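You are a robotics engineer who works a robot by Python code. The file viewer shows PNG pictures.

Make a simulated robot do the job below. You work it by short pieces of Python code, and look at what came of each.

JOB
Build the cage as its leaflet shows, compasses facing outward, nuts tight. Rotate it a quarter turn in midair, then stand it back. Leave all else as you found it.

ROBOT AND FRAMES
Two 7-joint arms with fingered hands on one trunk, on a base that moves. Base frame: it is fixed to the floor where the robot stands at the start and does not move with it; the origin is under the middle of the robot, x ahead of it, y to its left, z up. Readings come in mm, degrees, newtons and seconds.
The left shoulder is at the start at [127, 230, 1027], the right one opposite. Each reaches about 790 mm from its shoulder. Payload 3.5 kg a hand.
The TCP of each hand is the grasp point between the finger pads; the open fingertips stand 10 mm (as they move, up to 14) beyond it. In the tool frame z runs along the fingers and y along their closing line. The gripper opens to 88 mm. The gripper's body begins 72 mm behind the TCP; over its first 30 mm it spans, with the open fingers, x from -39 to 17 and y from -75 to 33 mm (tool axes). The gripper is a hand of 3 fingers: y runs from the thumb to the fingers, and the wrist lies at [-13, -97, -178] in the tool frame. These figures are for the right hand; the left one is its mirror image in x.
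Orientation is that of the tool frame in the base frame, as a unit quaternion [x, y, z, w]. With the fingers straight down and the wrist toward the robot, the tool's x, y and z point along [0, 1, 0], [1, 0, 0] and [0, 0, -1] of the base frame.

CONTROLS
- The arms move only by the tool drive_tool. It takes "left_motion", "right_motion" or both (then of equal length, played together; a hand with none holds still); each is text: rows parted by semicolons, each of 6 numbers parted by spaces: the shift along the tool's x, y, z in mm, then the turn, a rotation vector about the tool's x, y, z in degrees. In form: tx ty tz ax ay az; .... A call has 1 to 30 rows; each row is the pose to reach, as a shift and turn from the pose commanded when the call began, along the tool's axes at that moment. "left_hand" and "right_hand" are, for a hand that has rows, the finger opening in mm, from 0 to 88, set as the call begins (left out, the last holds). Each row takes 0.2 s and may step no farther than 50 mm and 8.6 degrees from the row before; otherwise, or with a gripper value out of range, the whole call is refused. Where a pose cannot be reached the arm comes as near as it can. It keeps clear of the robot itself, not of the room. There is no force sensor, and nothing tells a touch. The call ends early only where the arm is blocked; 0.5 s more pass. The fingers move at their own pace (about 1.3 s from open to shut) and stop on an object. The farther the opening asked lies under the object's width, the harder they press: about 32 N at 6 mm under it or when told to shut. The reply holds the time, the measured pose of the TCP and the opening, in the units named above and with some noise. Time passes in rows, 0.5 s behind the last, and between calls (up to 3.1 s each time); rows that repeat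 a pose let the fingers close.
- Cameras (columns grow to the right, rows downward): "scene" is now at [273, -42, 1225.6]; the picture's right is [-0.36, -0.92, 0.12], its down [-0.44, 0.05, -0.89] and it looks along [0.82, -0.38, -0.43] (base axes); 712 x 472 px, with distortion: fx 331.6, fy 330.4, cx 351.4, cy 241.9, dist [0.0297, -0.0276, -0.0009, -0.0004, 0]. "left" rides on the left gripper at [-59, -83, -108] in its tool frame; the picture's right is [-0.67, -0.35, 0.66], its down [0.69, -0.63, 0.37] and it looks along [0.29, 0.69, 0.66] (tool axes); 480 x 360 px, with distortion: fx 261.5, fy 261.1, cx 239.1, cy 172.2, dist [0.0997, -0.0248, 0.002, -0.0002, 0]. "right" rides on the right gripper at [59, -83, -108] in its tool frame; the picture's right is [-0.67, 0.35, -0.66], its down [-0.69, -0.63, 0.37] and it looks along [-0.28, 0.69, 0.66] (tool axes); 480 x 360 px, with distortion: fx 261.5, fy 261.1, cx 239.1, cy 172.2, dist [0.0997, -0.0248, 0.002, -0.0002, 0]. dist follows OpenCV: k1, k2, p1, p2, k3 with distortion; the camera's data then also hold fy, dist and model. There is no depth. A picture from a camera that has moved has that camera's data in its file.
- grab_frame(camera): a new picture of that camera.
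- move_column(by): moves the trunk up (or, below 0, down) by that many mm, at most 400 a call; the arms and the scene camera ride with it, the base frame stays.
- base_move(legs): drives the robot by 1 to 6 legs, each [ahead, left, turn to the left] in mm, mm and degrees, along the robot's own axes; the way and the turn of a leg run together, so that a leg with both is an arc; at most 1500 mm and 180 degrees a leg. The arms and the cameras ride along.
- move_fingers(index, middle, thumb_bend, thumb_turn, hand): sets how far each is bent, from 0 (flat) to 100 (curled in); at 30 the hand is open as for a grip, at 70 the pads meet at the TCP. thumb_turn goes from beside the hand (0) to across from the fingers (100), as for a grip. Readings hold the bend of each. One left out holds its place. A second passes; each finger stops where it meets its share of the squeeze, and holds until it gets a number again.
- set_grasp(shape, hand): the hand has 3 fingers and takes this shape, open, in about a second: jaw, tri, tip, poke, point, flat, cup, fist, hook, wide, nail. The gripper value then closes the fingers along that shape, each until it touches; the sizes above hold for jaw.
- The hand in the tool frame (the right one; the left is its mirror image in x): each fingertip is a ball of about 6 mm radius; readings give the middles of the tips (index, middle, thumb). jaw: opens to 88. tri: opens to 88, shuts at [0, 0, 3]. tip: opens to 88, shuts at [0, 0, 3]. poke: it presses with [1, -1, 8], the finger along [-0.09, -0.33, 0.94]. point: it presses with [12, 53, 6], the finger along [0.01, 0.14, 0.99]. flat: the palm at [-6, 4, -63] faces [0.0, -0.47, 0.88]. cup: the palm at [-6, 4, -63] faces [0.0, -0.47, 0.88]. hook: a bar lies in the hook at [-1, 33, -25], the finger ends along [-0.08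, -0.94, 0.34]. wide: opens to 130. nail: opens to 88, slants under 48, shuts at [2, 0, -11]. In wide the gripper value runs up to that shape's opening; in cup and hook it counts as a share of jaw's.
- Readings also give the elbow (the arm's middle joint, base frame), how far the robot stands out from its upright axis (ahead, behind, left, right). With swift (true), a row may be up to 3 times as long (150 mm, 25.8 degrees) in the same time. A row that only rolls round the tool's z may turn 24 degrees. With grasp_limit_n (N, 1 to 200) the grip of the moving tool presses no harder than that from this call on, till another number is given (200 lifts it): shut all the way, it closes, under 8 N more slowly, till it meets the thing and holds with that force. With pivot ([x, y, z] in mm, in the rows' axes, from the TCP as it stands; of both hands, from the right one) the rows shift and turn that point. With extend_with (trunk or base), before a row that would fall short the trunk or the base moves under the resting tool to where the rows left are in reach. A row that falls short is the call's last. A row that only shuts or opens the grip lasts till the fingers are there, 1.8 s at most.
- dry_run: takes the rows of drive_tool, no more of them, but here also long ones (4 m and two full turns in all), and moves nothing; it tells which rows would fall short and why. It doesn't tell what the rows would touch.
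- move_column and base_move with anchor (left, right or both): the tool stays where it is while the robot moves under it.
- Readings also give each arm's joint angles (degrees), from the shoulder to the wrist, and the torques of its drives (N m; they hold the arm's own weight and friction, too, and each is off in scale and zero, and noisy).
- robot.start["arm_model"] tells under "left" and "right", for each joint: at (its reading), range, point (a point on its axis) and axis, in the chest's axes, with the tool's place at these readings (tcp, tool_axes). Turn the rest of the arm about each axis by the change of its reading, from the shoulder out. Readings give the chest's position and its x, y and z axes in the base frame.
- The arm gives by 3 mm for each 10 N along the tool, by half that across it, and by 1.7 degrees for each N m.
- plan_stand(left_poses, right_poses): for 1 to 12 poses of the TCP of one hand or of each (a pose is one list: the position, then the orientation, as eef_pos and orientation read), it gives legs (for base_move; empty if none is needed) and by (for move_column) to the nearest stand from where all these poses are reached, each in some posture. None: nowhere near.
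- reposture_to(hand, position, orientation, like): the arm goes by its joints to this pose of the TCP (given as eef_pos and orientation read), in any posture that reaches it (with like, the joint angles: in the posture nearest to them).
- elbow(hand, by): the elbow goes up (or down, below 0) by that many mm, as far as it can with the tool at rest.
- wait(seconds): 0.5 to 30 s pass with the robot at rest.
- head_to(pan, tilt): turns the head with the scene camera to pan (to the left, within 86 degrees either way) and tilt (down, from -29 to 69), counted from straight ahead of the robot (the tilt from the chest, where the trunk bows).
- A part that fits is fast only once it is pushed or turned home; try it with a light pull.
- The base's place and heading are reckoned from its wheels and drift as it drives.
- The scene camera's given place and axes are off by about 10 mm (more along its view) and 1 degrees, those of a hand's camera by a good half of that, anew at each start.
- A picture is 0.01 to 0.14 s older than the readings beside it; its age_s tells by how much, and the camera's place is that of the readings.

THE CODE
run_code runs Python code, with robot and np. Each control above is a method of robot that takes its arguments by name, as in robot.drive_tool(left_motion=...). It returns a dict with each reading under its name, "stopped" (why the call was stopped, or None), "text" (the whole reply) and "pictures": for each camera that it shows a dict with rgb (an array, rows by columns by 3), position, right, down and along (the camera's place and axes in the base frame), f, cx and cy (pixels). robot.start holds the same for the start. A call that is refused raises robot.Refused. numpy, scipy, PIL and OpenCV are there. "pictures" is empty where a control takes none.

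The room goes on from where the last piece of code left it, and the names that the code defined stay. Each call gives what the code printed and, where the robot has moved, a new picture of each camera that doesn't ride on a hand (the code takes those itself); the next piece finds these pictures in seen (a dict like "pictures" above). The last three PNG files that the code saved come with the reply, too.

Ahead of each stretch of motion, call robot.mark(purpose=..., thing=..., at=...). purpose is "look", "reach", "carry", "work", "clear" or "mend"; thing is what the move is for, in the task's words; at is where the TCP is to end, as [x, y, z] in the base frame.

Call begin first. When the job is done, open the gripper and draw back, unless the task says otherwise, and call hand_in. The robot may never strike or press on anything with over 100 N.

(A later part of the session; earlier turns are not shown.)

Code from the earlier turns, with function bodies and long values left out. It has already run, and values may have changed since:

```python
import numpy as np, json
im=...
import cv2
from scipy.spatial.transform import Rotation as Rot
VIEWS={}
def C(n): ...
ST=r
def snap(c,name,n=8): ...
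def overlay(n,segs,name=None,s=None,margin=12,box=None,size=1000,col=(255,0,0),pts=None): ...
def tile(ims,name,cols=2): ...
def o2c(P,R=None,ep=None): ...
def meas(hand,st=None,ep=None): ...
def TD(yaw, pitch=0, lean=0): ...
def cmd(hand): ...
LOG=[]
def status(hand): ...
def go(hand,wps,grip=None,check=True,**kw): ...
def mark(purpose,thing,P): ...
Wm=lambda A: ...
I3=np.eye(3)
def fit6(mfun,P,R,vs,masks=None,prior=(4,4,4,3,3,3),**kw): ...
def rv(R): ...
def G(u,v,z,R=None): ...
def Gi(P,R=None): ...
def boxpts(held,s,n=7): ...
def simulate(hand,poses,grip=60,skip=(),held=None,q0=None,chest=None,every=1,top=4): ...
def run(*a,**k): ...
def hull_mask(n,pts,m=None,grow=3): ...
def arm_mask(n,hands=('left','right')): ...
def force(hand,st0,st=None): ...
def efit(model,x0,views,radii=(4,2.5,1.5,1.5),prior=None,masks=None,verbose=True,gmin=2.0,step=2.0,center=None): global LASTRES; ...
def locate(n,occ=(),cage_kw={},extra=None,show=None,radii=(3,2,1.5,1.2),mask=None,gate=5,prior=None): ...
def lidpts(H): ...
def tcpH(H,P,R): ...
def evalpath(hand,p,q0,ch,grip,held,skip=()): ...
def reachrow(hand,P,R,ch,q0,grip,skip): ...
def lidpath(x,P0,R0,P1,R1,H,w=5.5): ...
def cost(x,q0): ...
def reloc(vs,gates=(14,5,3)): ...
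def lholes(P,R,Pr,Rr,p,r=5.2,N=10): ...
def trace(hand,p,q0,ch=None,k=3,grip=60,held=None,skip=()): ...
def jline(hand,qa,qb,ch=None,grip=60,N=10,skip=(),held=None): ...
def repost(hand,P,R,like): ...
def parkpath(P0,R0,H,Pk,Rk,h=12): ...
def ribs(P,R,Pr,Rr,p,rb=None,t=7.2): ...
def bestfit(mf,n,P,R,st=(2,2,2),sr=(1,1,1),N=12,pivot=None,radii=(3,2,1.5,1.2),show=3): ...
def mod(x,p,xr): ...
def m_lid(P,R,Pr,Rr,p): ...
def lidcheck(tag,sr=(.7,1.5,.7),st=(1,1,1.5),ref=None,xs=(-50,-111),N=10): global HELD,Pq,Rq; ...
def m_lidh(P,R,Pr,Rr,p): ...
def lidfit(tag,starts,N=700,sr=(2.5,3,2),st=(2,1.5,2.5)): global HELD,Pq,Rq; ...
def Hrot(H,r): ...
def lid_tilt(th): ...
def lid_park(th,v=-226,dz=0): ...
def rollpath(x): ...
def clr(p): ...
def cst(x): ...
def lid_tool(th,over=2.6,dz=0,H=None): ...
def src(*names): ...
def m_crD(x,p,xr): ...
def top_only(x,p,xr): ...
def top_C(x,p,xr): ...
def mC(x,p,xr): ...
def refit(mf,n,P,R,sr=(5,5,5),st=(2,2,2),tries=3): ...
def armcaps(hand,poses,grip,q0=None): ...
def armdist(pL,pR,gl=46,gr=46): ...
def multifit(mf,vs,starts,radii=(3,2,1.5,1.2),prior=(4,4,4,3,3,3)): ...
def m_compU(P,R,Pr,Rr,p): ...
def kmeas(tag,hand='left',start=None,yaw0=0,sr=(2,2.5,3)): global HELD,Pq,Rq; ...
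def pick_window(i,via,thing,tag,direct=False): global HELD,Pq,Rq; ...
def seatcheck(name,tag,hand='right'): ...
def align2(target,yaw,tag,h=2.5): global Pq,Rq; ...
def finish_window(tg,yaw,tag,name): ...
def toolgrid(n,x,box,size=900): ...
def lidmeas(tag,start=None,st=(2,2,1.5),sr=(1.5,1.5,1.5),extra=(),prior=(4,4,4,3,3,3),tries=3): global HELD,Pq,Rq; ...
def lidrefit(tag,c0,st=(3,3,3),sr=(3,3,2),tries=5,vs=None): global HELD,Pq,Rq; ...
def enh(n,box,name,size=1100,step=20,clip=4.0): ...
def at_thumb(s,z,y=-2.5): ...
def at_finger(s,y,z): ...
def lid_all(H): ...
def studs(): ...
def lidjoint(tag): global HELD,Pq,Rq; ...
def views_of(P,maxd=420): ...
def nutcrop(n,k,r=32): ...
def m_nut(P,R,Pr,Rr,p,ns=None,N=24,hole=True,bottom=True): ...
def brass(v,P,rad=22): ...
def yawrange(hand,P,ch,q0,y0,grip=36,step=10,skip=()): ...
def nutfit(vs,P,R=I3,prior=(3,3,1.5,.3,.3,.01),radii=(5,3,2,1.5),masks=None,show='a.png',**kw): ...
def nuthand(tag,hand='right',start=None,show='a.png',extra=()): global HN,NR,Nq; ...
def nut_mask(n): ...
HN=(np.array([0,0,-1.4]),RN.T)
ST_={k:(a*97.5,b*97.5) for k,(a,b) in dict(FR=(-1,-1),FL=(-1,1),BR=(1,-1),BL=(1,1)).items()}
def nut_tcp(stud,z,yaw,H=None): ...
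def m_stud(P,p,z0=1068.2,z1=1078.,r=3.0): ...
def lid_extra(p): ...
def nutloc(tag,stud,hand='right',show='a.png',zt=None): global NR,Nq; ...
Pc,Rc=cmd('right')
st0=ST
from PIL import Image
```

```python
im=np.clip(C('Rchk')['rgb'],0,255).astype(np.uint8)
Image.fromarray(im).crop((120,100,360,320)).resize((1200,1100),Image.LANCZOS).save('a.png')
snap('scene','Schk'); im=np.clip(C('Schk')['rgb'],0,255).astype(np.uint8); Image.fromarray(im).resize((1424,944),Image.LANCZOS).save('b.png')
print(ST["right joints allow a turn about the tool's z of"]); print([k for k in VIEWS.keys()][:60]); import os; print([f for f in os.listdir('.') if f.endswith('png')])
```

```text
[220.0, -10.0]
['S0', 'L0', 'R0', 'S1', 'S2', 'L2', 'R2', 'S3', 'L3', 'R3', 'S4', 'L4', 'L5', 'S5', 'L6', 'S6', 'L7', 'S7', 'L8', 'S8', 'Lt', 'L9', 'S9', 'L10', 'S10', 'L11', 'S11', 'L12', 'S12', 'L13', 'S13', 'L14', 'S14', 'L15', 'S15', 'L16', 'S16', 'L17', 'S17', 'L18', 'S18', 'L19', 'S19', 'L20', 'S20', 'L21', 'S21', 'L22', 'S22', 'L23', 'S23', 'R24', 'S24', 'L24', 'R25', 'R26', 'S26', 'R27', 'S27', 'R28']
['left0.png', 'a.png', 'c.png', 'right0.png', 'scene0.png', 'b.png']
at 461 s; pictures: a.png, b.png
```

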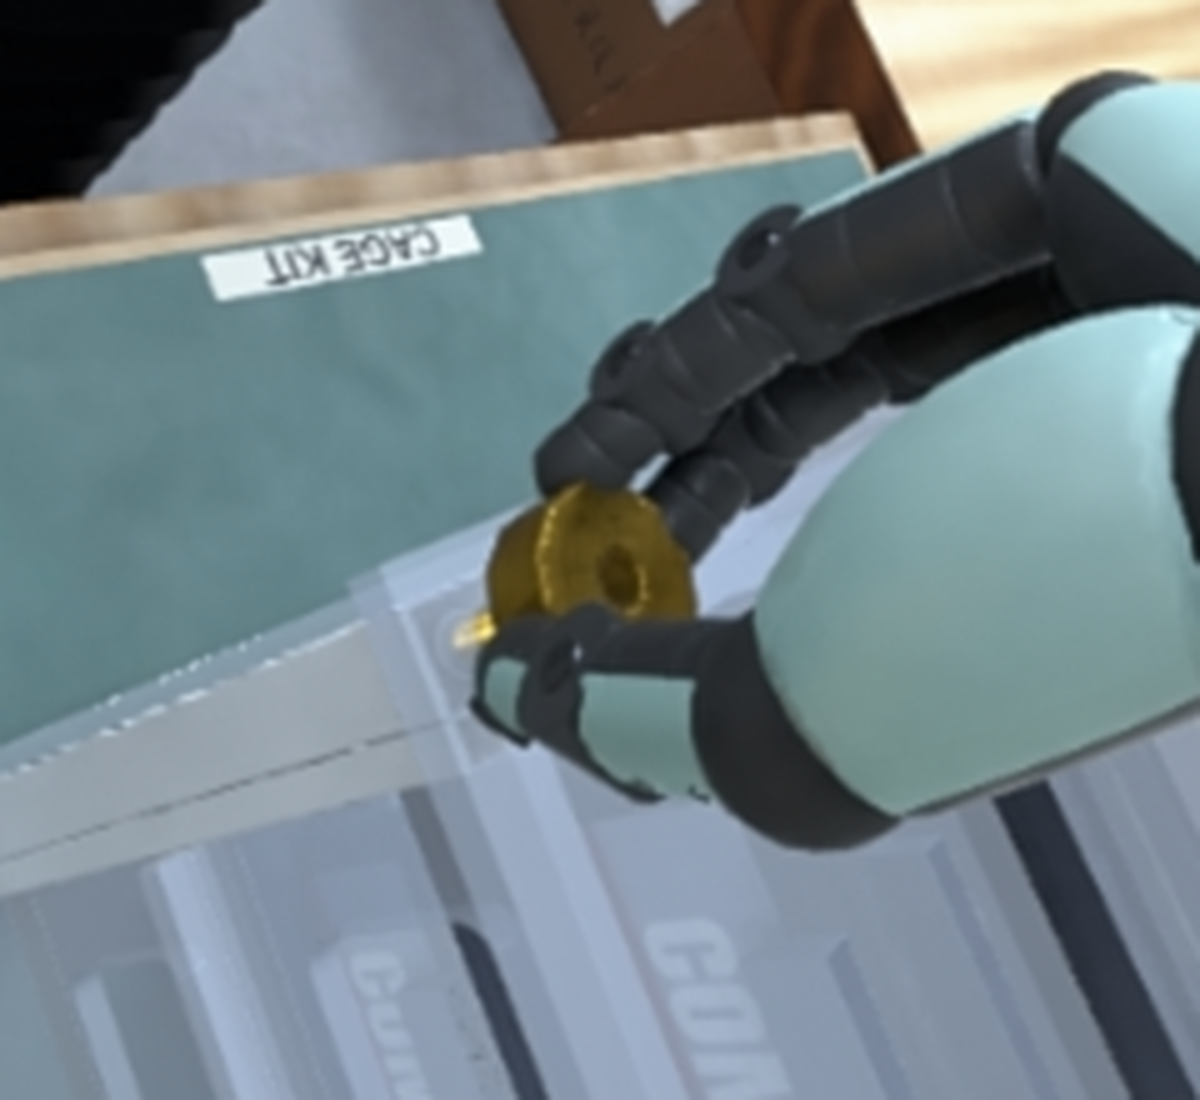

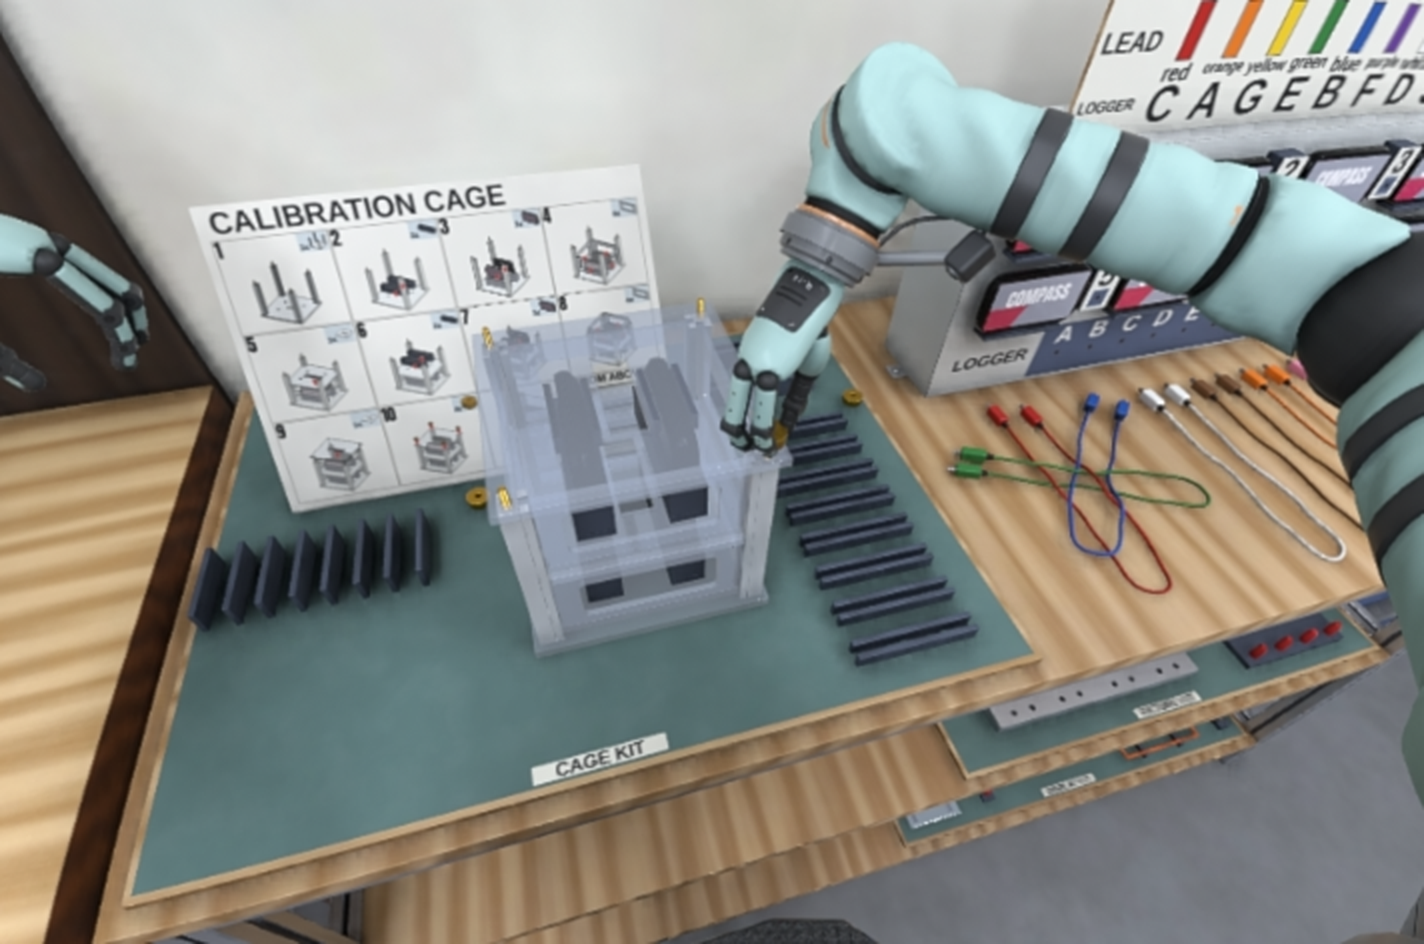

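```python
for st,c,ep in LOG[-5:]:
    Pm,Rm=meas('right',st,ep); Pc=o2c(*c['right'],ep)[0]; print(st['time_s'],Pm,Pm-Pc,st['right_joint torques'],st['right_gripper_width'])
st0=ST; P,R=cmd('right'); print(P, nut_tcp('FR',1089.8,120)[0])
mark('work','nut',P-[0,0,2.5])
go('right',[(P-[0,0,2.5],R,4)],check=False); print('F',force('right',st0), ST['right_joint torques'])
nuthand('n1e',show=None); nutloc('n1e','FR')
```

```text
455.7 [-171.06 -101.11  882.6 ] [-0.94  1.2   1.36] [13.8, 3.74, 6.82, 1.13, 0.19, 0.46, 0.04] 16.4
456.7 [-168.17 -100.55  911.6 ] [1.95 1.77 0.36] [14.39, 3.82, 7.06, 0.86, 0.32, 0.33, 0.03] 15.6
459.5 [ -96.8   -92.31 1099.8 ] [ 1.16  2.   -0.01] [19.3, 3.48, 7.79, 0.12, 0.35, 0.46, 0.08] 14.7
460.3 [ -98.47  -95.33 1096.3 ] [1.2  0.97 0.49] [20.13, 2.88, 7.46, -0.02, 0.44, 0.32, 0.05] 14.7
461.1 [ -98.77  -96.2  1090.  ] [0.89 0.1  1.19] [18.74, 3.03, 7.43, 0.72, 0.68, 0.68, 0.08] 14.7
[ -99.66  -96.31 1088.81] [ -98.11  -94.93 1090.1 ]
t=461.6 right at [ -98.24  -96.77 1085.7 ] meas-cmd [ 1.43 -0.46 -0.61] [-0.05  0.22  0.17] grip 13.9 q [  75.   60.  -60.   92.  156. -102.  -42.] elbow [-264. -363. 1242.]
F [-0.16  0.43  0.55] [19.18, 2.8, 7.45, 0.74, 0.87, 0.55, 0.13]
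nut top in tool [-1.98 -0.51  0.18] axis tilt (x,y) deg [-0.18 -0.92] (59, 0.18) tips [[7.8, 11.3, 2.4], [-6.8, 14.0, 3.2], [1.1, -15.1, 2.1]]
locate Rn1e [-0.4   2.54  0.07  0.1   0.01 -0.17] map pts 12 {'Rn1e': (863, 0.24)}
tool shift by locating [ 1.94 -0.57 -1.11] | nut top [   0.2    -0.58 1085.66] bottom [  -0.02   -0.42 1070.66] axis [ 0.84 -0.62]
at 462 s; pictures: scene, a.png
```

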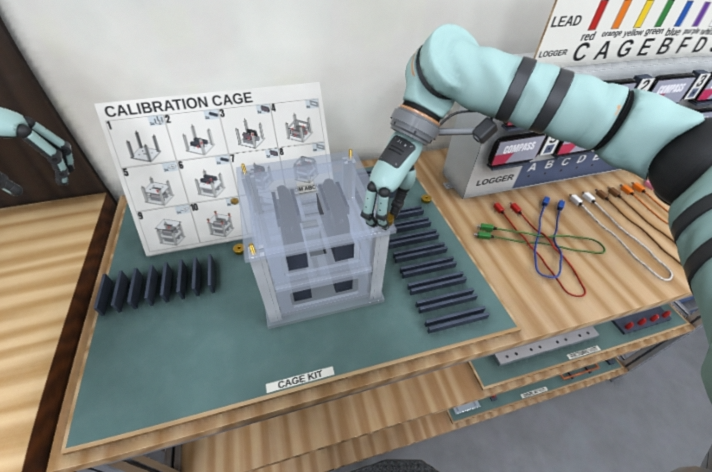

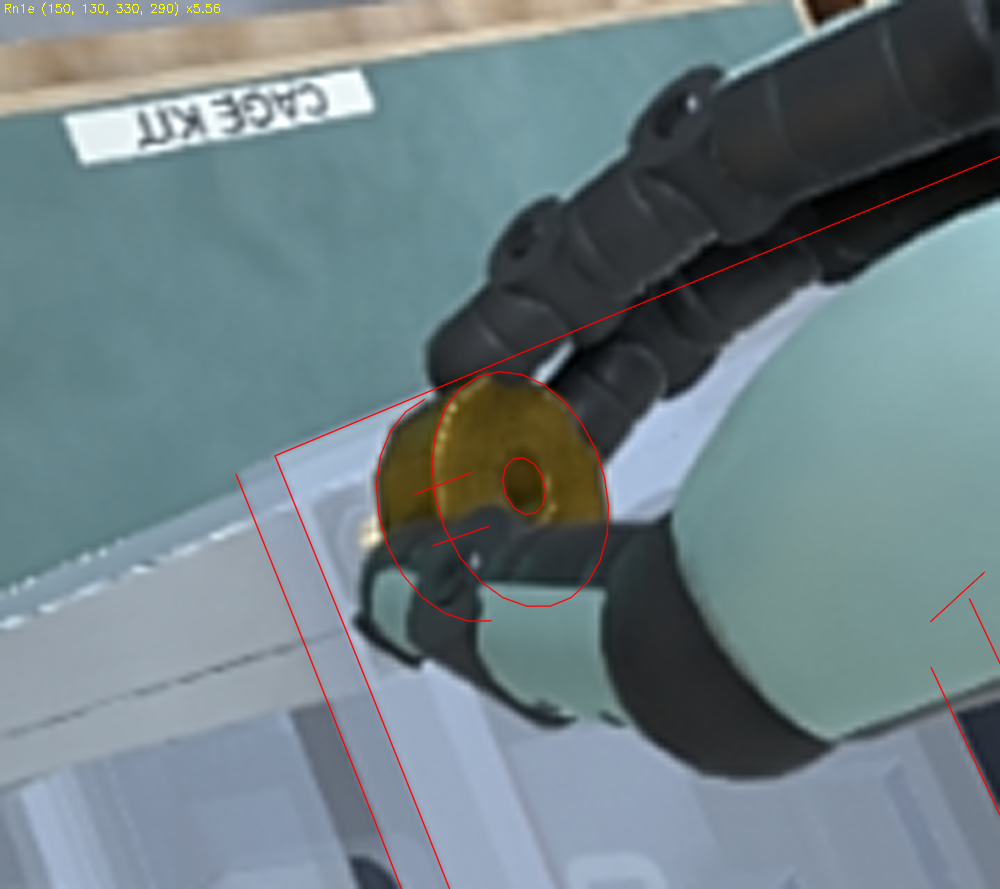

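```python
def yaw_of(R): return np.degrees(np.arctan2(R[1,1],R[0,1]))
def stroke(hand,ax,y0,y1,z0,z1,H=(-0.8,-0.9),step=20):
    n=int(np.ceil(abs(y1-y0)/step)); out=[]
    for f in np.arange(1,n+1)/n:
        R=TD(y0+f*(y1-y0)); out.append((np.r_[ax[:2],z0+f*(z1-z0)]-R@np.r_[H,0],R))
    return out
P,R=cmd('right'); print(yaw_of(R))
AX=P+R@np.array([-1.5,-0.7,0]); print(AX, G(*ST_['FR'],0))
p=stroke('right',AX,120,40,P[2],P[2]-0.6)
mark('work','nut',p[-1][0]); st0=ST
run(right=p); print(ST['right_joint torques'],ST["right joints allow a turn about the tool's z of"])
nuthand('n1f',show='b.png'); nutloc('n1f','FR')
```

```text
119.99999999999999
[ -98.01  -96.16 1086.31] [-96.92 -95.36   1.23]
t=462.9 right at [ -97.87  -93.69 1085.2 ] meas-cmd [-0.03  1.28 -0.51] [ 0.3  -0.16 -0.21] grip 13.2 q [ 80.  78. -70. 124.  95. -61.  48.] elbow [-317. -412. 1283.]
[14.74, 3.02, 7.44, -1.04, -0.87, 0.22, 0.04] [140.0, -90.0]
nut top in tool [-2.12 -0.75  0.41] axis tilt (x,y) deg [ 0.77 -0.17] (60, 0.13) tips [[7.8, 11.3, 2.4], [-6.8, 14.0, 3.2], [0.7, -15.5, 3.2]]
locate Rn1f [ 1.22  0.01 -0.12  0.02 -0.   -0.13] map pts 84 {'Rn1f': (1581, 0.2)}
tool shift by locating [ 0.81 -0.35  0.93] | nut top [  -0.08   -0.08 1085.71] bottom [   0.08   -0.11 1070.71] axis [-0.58  0.12]
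at 463 s; pictures: scene, b.png, a.png
```

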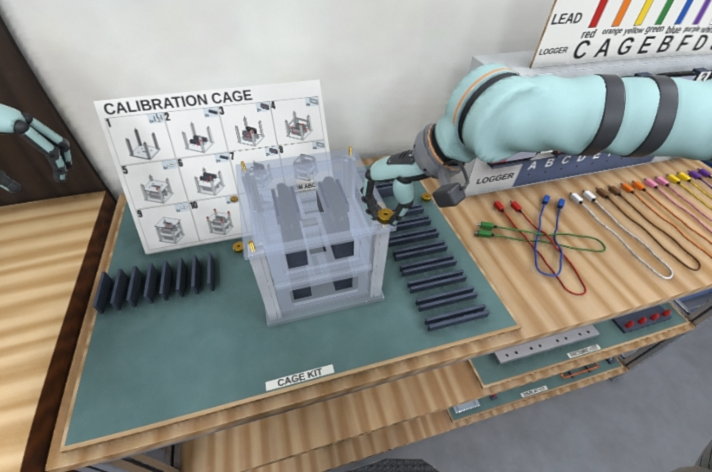

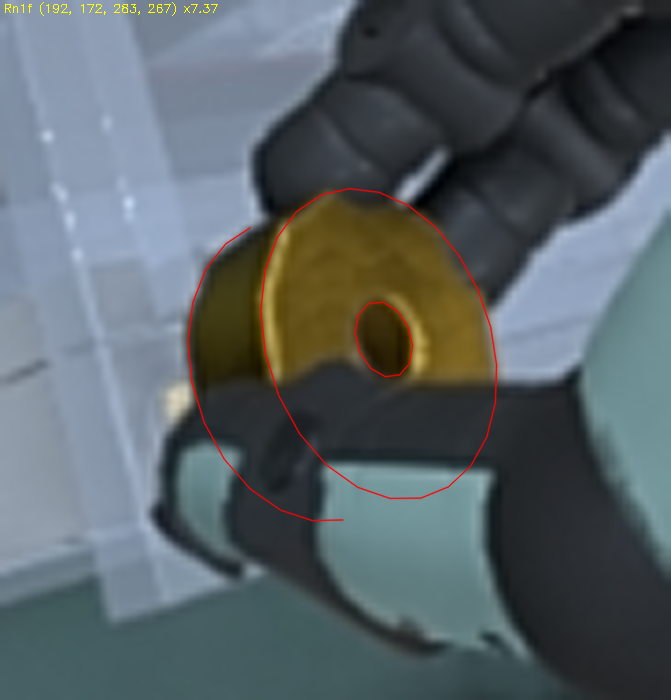

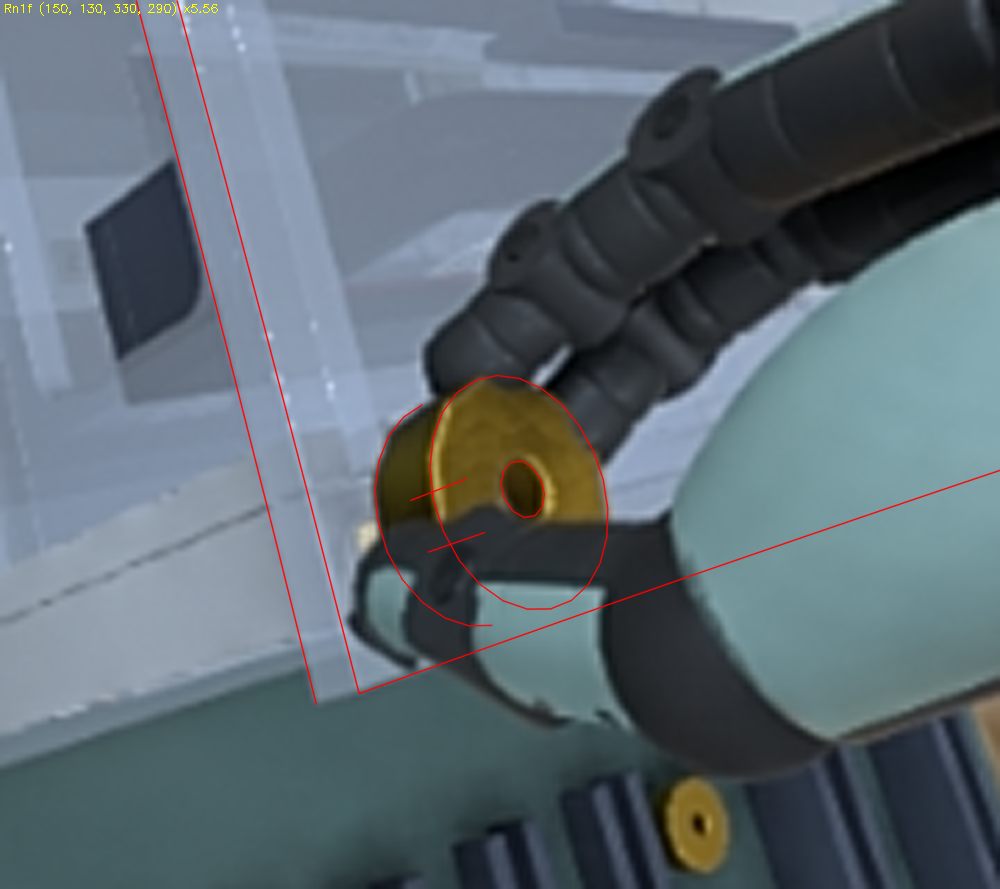

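```python
P,R=cmd('right')
p=stroke('right',AX,40,-60,P[2],P[2]-2.0)
simulate('right',p,grip=14,skip=('lid',))
mark('work','nut',p[-1][0]); st0=ST
run(right=p); print(ST['right_joint torques'],ST["right joints allow a turn about the tool's z of"])
nuthand('n1g',show='b.png'); nutloc('n1g','FR')
```

```text
sim 5 rows, ik err 0.0 q [ 139.   37. -135.  113.  123.  -76.  162.] elbow [-280. -178. 1466.] [(0, 'thumb1', 'studFR', 4), (14, 'thumb1', 'postFR', 3), (14, 'thumb1', 'wF2', 4), (15, 'idx1', 'wR2', 1)]
t=464.5 right at [ -95.31  -94.2  1084.7 ] meas-cmd [1.56 2.35 0.99] [-0.38 -0.43 -0.05] grip 13.3 q [ 128.   45. -120.  115.  121.  -96.  173.] elbow [-256. -232. 1433.]
[14.94, 2.04, 2.05, -1.07, 0.18, -1.2, 0.02] [40.0, -190.0]
nut top in tool [-2.34 -2.13 -0.68] axis tilt (x,y) deg [-4.6  -1.79] (49, 0.28) tips [[7.8, 11.3, 2.4], [-6.8, 14.0, 3.2], [1.5, -14.8, 1.3]]
locate Rn1g [-1.32  0.3  -0.6  -0.05 -0.06 -0.01] map pts 5 {'Rn1g': (784, 0.24)}
tool shift by locating [ 0.15  1.49 -0.73] | nut top [  -0.39    1.09 1085.61] bottom [   0.98    1.2  1070.68] axis [-5.23 -0.43]
at 464 s; pictures: scene, b.png, a.png
```

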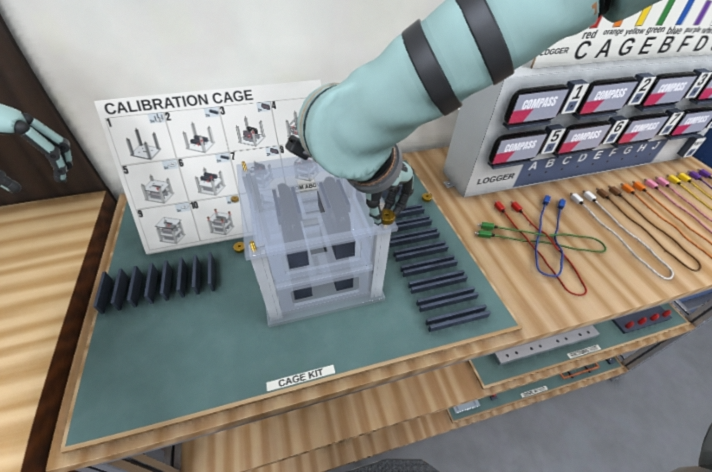

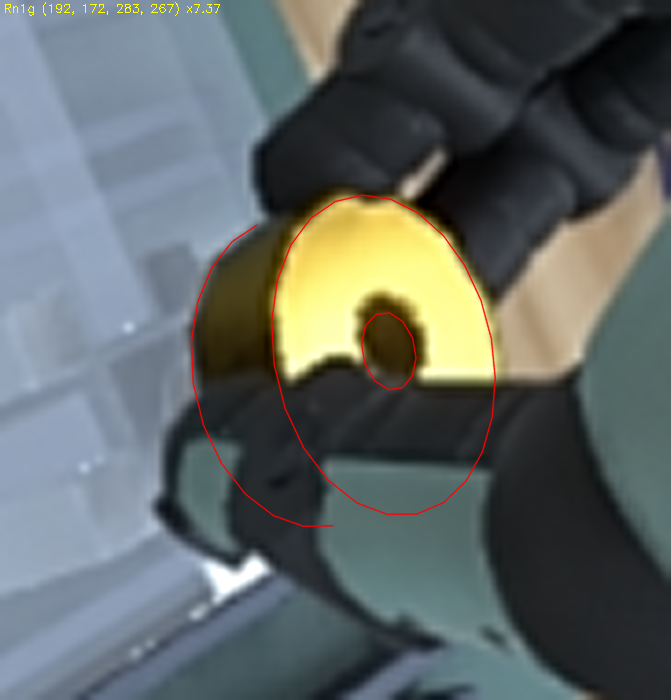

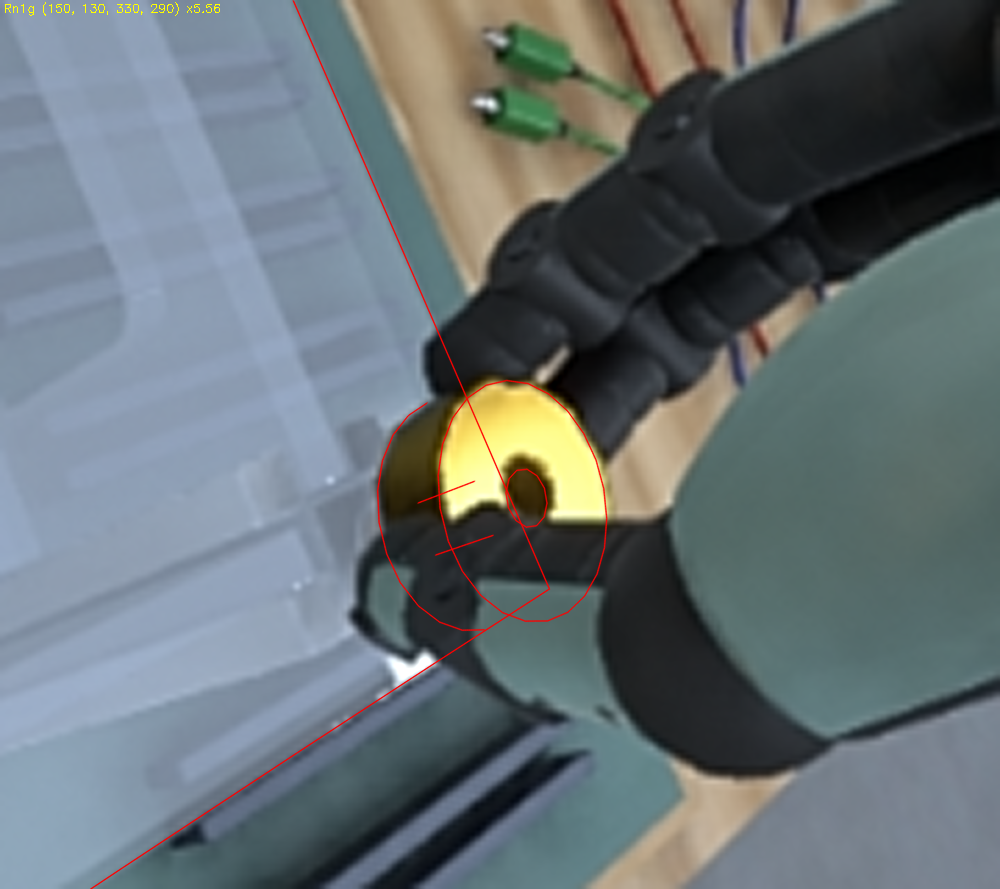

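```python
P,R=cmd('right')
p=[(P,R)]+stroke('right',AX,-60,125,P[2]+1,1085.0,step=21)
simulate('right',p,grip=36,skip=('studFR',))
mark('work','nut',p[-1][0])
run(right=p,rg=36); print(ST['right_joint torques'],ST["right joints allow a turn about the tool's z of"],ST['right_fingertips'])
snap('right','Rn1h'); snap('scene','Sn1h')
def nutz(n,stud,z0=1085.,show='a.png',loc=True):
    Pn=G(*ST_[stud],0); Pn[2]=z0
    m=hull_mask(n,Wm(boxpts((Pn-[0,0,5],I3),(26,26,12))),arm_mask(n))
    if loc: locate(n,[],extra=lid_extra,mask=m)
    mm=nut_mask(n) if VIEWS[n]['cam']!='scene' else arm_mask(n)
    a,b=fit6(m_nut,Pn,I3,[n],{n:mm},radii=(4,2.5,1.5),prior=(.5,.5,3,.3,.3,.01),verbose=False)
    print(n,'nut top',Gi(a)-[*ST_[stud],0],'z',round(a[2],2),LASTRES)
    return overlay(n,m_nut(a,b,a,b,C(n)),show,size=800,margin=25)
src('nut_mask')
tile([nutz('Rn1h','FR',show=None),nutz('Sn1h','FR',show=None)],'a.png',2)
```

```text
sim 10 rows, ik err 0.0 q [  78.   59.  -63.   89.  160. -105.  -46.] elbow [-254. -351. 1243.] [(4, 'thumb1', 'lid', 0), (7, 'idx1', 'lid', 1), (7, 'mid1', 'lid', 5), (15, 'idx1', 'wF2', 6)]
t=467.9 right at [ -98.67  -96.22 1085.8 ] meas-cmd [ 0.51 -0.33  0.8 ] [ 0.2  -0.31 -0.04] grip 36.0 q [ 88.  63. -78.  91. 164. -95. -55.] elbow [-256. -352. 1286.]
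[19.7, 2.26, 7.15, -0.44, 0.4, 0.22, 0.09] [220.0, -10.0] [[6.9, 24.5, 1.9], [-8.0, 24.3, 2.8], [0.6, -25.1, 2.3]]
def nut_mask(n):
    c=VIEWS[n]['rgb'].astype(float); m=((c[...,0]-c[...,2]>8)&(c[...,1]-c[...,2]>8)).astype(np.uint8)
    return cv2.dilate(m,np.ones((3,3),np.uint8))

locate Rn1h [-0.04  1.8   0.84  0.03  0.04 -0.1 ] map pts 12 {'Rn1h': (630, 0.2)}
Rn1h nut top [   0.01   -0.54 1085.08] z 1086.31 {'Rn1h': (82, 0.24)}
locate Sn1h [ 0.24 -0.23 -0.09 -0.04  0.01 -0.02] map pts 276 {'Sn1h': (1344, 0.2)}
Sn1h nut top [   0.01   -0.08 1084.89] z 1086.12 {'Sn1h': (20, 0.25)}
at 468 s; pictures: scene, a.png
```

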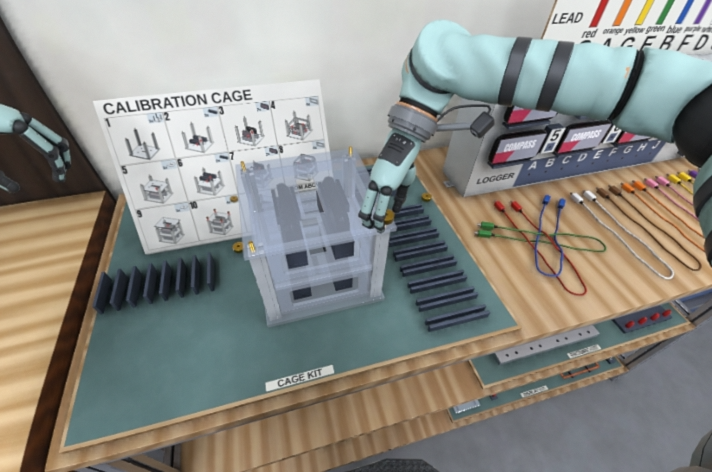

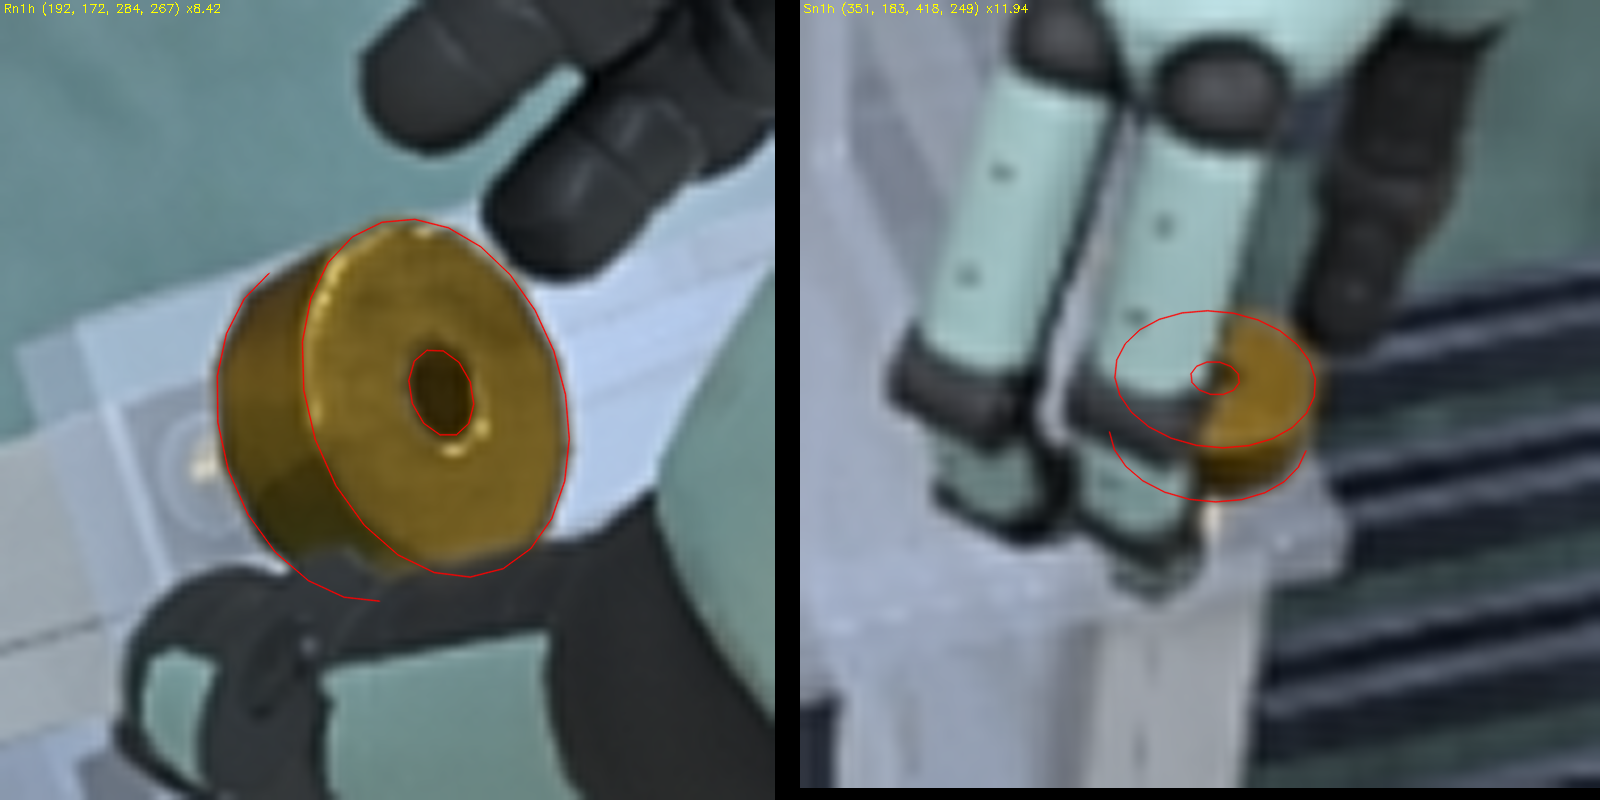

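```python
NLOG=[]
def screw(hand,ax,y0,y1,z,dz=0.5,lim=20,g=36,back=True,y2=None,step=21,H=(-0.8,-0.9)):
    P,R=cmd(hand); k=hand[0]+'g'
    p=[(P,R)]+stroke(hand,ax,y0,y1,z,z-dz,H=H,step=step); mark('work','nut',p[-1][0])
    run(**{hand:p,k:0},grasp_limit_n=lim,quiet=True)
    Pm,Rm=meas(hand); Pc,Rc=cmd(hand); NLOG.append(ST)
    print('end of stroke t=%.1f'%ST['time_s'],'give',Pm-Pc,'turn give',np.degrees(Rot.from_matrix(Rm@Rc.T).as_rotvec()),'tq',ST[hand+'_joint torques'][3:],'w',ST[hand+'_gripper_width'],ST[hand+'_fingertips'])
    if back: wind(hand,ax,y1,y0 if y2 is None else y2,z-dz,g,step,H)
def wind(hand,ax,y1,y0,z,g=36,step=21,H=(-0.8,-0.9)):
    P,R=cmd(hand); p=[(P,R)]+stroke(hand,ax,y1,y0,z+.5,z,H=H,step=step); mark('work','nut',p[-1][0])
    run(**{hand:p,hand[0]+'g':g},quiet=True)
screw('right',AX,125,-60,1085.0)
status('right'); snap('right','Rn1i'); nutz('Rn1i','FR',1086);
```

```text
end of stroke t=471.2 give [2.39 0.03 1.3 ] turn give [-0.18 -0.27 -0.05] tq [-1.19, 0.12, -0.53, 0.05] w 16.0 [[7.8, 11.7, 2.6], [-7.2, 13.1, 3.1], [1.2, -15.6, 1.9]]
t=474.7 right at [ -97.86  -95.31 1085.1 ] meas-cmd [1.33 0.58 0.6 ] [ 0.06 -0.22  0.32] grip 36.1 q [ 88.  62. -78.  91. 163. -95. -56.] elbow [-256. -355. 1285.]
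locate Rn1i [ 1.2   1.79  0.21 -0.    0.09 -0.18] map pts 10 {'Rn1i': (632, 0.2)}
Rn1i nut top [  -0.04   -0.59 1084.61] z 1085.84 {'Rn1i': (86, 0.26)}
at 475 s; pictures: scene, a.png
```

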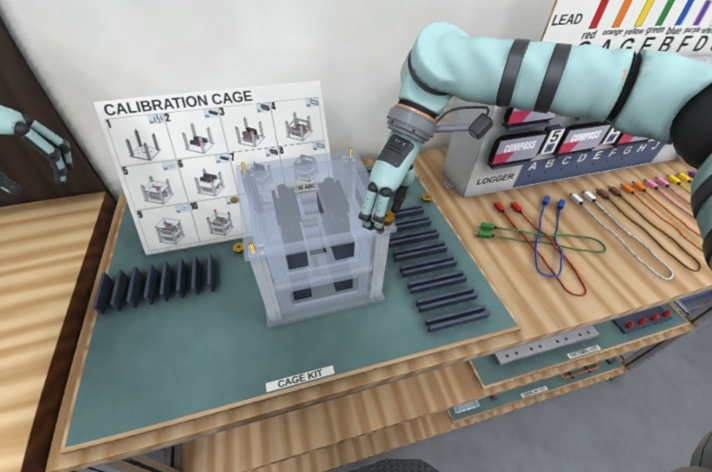

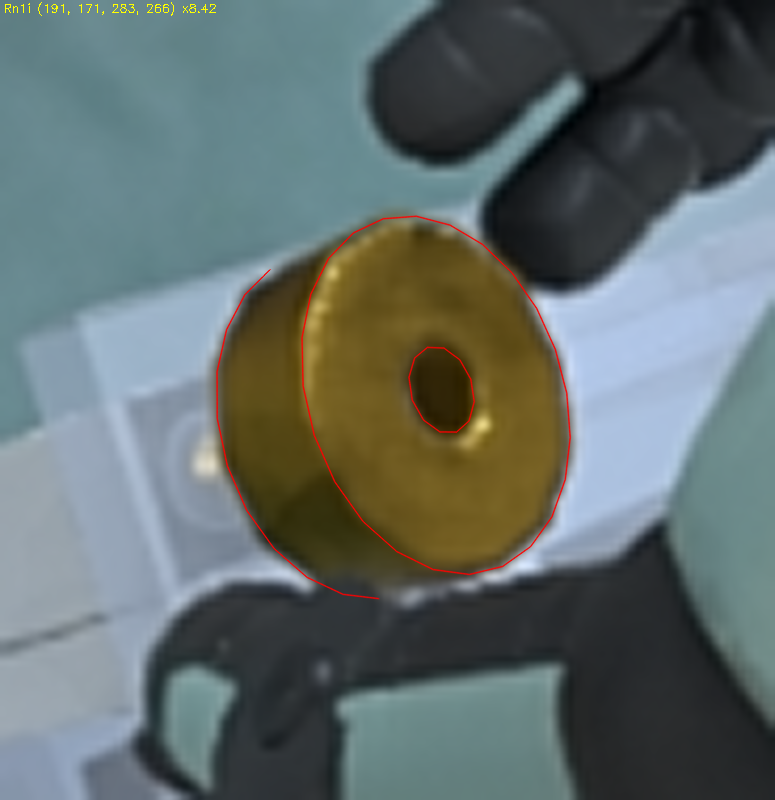

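```python
z=1084.5
for i in range(3):
    screw('right',AX,125,-60,z,back=False)
    if abs(ST['right_joint torques'][6]-0.04)>0.13: print('resists'); break
    wind('right',AX,-60,125,z-0.5); z-=0.5
    snap('right','Rn1j%d'%i); nutz('Rn1j%d'%i,'FR',z+1.3)
```

```text
end of stroke t=477.7 give [-0.63  0.89  1.1 ] turn give [ 0.14 -0.09 -0.05] tq [-1.61, -0.46, 0.45, 0.11] w 14.9 [[8.9, 13.0, 2.7], [-9.2, 12.1, 2.7], [-0.8, -14.7, 2.4]]
locate Rn1j0 [ 0.98  1.6   0.61 -0.    0.13 -0.25] map pts 11 {'Rn1j0': (644, 0.21)}
Rn1j0 nut top [  -0.07   -0.28 1083.86] z 1085.09 {'Rn1j0': (86, 0.27)}
end of stroke t=484.3 give [-0.9   0.32 -0.7 ] turn give [0.11 0.02 0.21] tq [-2.21, -0.84, -0.23, 0.14] w 14.5 [[7.1, 14.4, 2.9], [-9.6, 12.0, 3.7], [-1.4, -15.6, 2.0]]
locate Rn1j1 [ 1.13  1.66  0.43  0.02  0.11 -0.23] map pts 12 {'Rn1j1': (623, 0.2)}
Rn1j1 nut top [  -0.09   -0.37 1083.55] z 1084.78 {'Rn1j1': (85, 0.27)}
end of stroke t=491.2 give [-0.95  0.73 -0.3 ] turn give [ 0.29 -0.29  0.21] tq [-1.9, -0.31, 0.04, 0.13] w 15.2 [[7.1, 13.1, 3.7], [-8.5, 13.1, 3.4], [-0.2, -14.5, 2.0]]
locate Rn1j2 [-0.04  2.19  0.54  0.04  0.09 -0.2 ] map pts 14 {'Rn1j2': (636, 0.2)}
Rn1j2 nut top [   0.06   -0.28 1082.98] z 1084.21 {'Rn1j2': (87, 0.27)}
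at 495 s; pictures: scene, a.png
```

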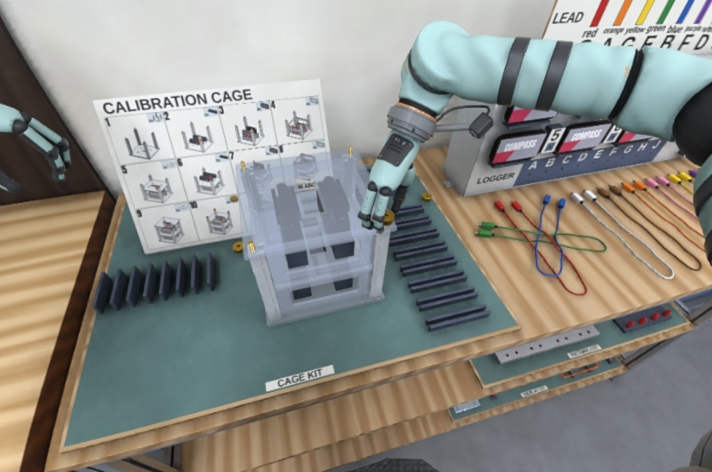

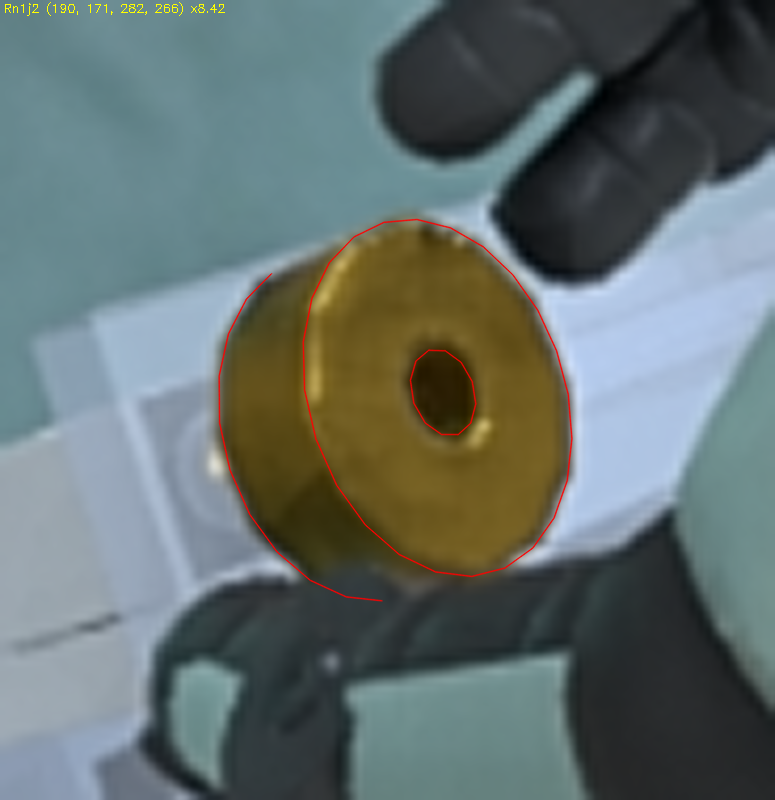

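```python
for i in range(3):
    screw('right',AX,125,-60,z,back=False)
    if abs(ST['right_joint torques'][6]-0.08)>0.14: print('resists'); snap('right','Rn1k'); break
    wind('right',AX,-60,125,z-0.5); z-=0.5
    snap('right','Rn1k%d'%i); nutz('Rn1k%d'%i,'FR',z+1.3)
```

```text
end of stroke t=497.9 give [-1.01 -0.67 -0.5 ] turn give [0.11 0.02 0.21] tq [-2.56, -1.06, -0.19, 0.21] w 15.0 [[6.6, 12.7, 3.7], [-5.8, 12.0, 3.5], [-1.5, -16.8, 1.3]]
locate Rn1k0 [-0.08  1.46  0.41  0.06  0.05 -0.16] map pts 10 {'Rn1k0': (622, 0.2)}
Rn1k0 nut top [  -0.04   -0.54 1082.81] z 1084.05 {'Rn1k0': (87, 0.23)}
end of stroke t=504.7 give [ 2.2   1.77 -0.9 ] turn give [ 0.25 -0.07 -0.3 ] tq [-1.09, 0.26, -0.6, 0.03] w 14.3 [[7.7, 11.0, 2.9], [-6.3, 13.1, 3.4], [0.6, -16.3, 1.9]]
locate Rn1k1 [ 0.75  1.64  0.15 -0.02  0.03 -0.2 ] map pts 10 {'Rn1k1': (633, 0.2)}
Rn1k1 nut top [   0.15   -0.29 1081.95] z 1083.18 {'Rn1k1': (87, 0.23)}
end of stroke t=511.5 give [1.81 1.91 0.1 ] turn give [ 0.22  0.05 -0.05] tq [-1.22, 0.03, -0.94, 0.06] w 14.6 [[8.1, 11.2, 2.6], [-7.6, 13.1, 3.1], [-1.4, -16.3, 1.7]]
locate Rn1k2 [ 0.15  1.63 -0.05  0.    0.07 -0.19] map pts 12 {'Rn1k2': (628, 0.2)}
Rn1k2 nut top [  -0.02   -0.49 1081.87] z 1083.1 {'Rn1k2': (88, 0.28)}
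at 515 s; pictures: scene, a.png
```

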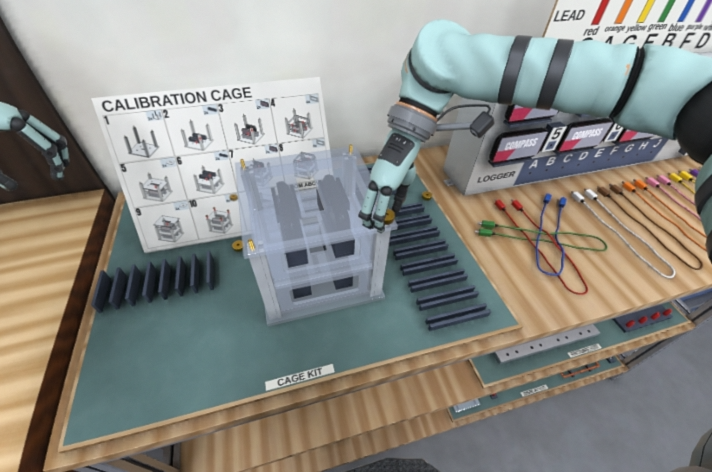

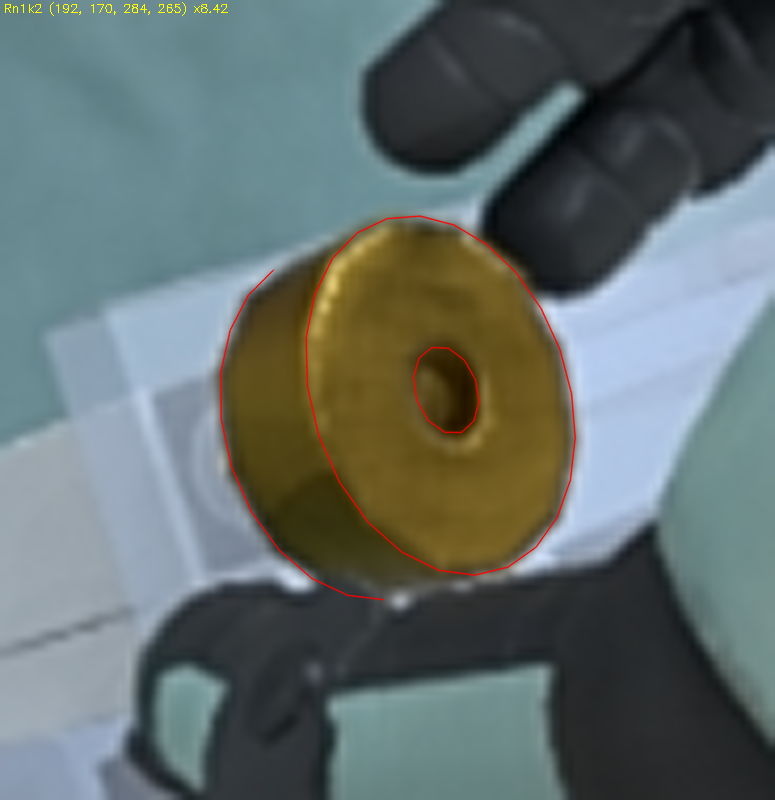

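```python
print(z)
screw('right',AX,125,-60,z,dz=0.3,back=False)
snap('right','Rn1l'); snap('scene','Sn1l')
def crop(n,box,s=5):
    im=np.clip(C(n)['rgb'],0,255).astype(np.uint8); x0,y0,x1,y1=box
    return cv2.resize(im[y0:y1,x0:x1],None,fx=s,fy=s,interpolation=cv2.INTER_CUBIC)
tile([crop('Rn1g',(170,160,310,290)),crop('Rn1l',(170,160,310,290))],'a.png',2)
```

```text
1081.5
end of stroke t=518.0 give [ 0.57  1.66 -0.2 ] turn give [0.18 0.27 0.68] tq [-1.26, 0.03, -0.44, 0.21] w 16.6 [[7.5, 11.9, 1.7], [-6.5, 14.2, 2.8], [-6.8, -14.3, 1.0]]
at 518 s; pictures: scene, a.png
```

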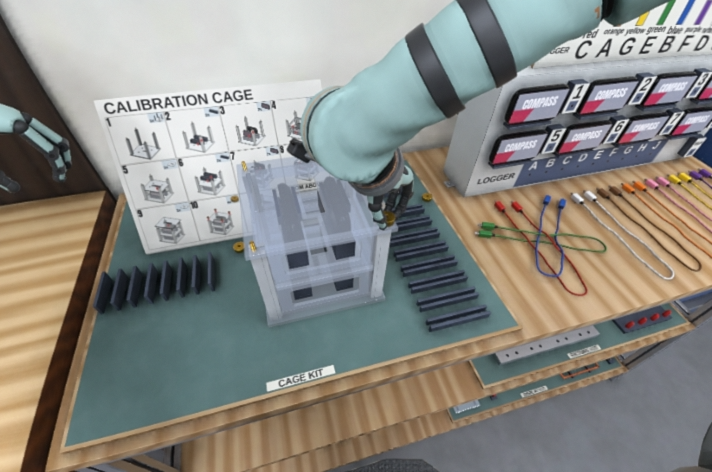

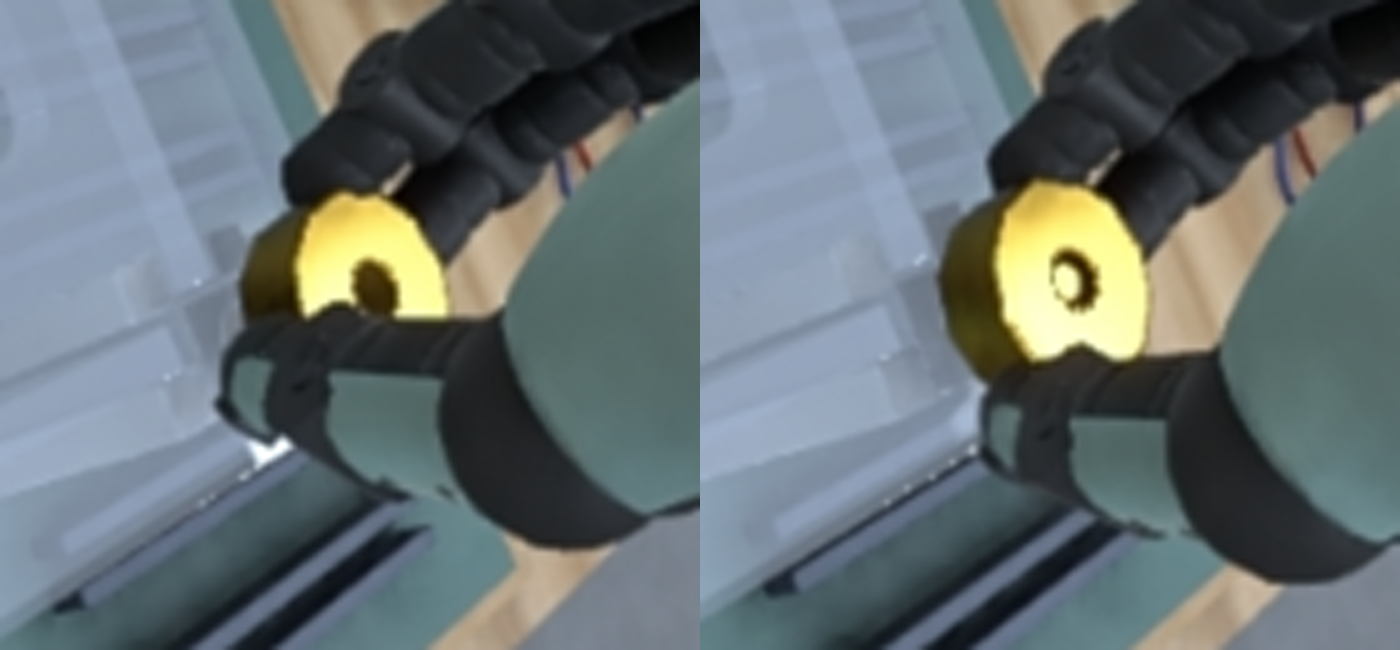

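```python
z=1081.2
wind('right',AX,-60,10,z); snap('right','Rn1m'); status('right'); print(ST['right_joint torques']); im1=nutz('Rn1m','FR',1082.8,show=None)
P,R=cmd('right'); mark('work','nut',P)
run(right=[(P,R)]+stroke('right',AX,10,-15,z,z,step=9),rg=0,grasp_limit_n=200); print(ST['right_joint torques'],ST['right_fingertips'])
snap('right','Rn1n'); tile([im1,crop('Rn1n',(170,160,310,290),6)],'a.png',2)
```

```text
t=520.4 right at [ -96.7   -95.74 1082.2 ] meas-cmd [ 0.56 -0.53  1.  ] [-0.24 -0.09 -0.1 ] grip 35.0 q [ 111.   73. -105.  130.   80.  -65.  100.] elbow [-302. -367. 1365.]
[14.44, 1.05, 6.4, -1.1, -0.33, 0.11, 0.09]
locate Rn1m [ 0.74  0.39 -1.37 -0.07 -0.05 -0.08] map pts 36 {'Rn1m': (1390, 0.2)}
Rn1m nut top [  -0.51   -0.02 1082.24] z 1083.47 {'Rn1m': (85, 0.22)}
t=522.3 right at [ -96.63  -94.24 1080.6 ] meas-cmd [ 0.31  1.38 -0.6 ] [-0.13  0.19 -0.05] grip 9.6 q [ 116.   64. -109.  129.   89.  -83.  134.] elbow [-278. -331. 1385.]
[15.53, 0.86, 4.93, -0.49, 0.36, -0.32, 0.06] [[8.0, 9.1, 3.8], [-6.3, 12.3, 3.2], [-8.0, -14.5, 0.8]]
at 522 s; pictures: scene, a.png
```

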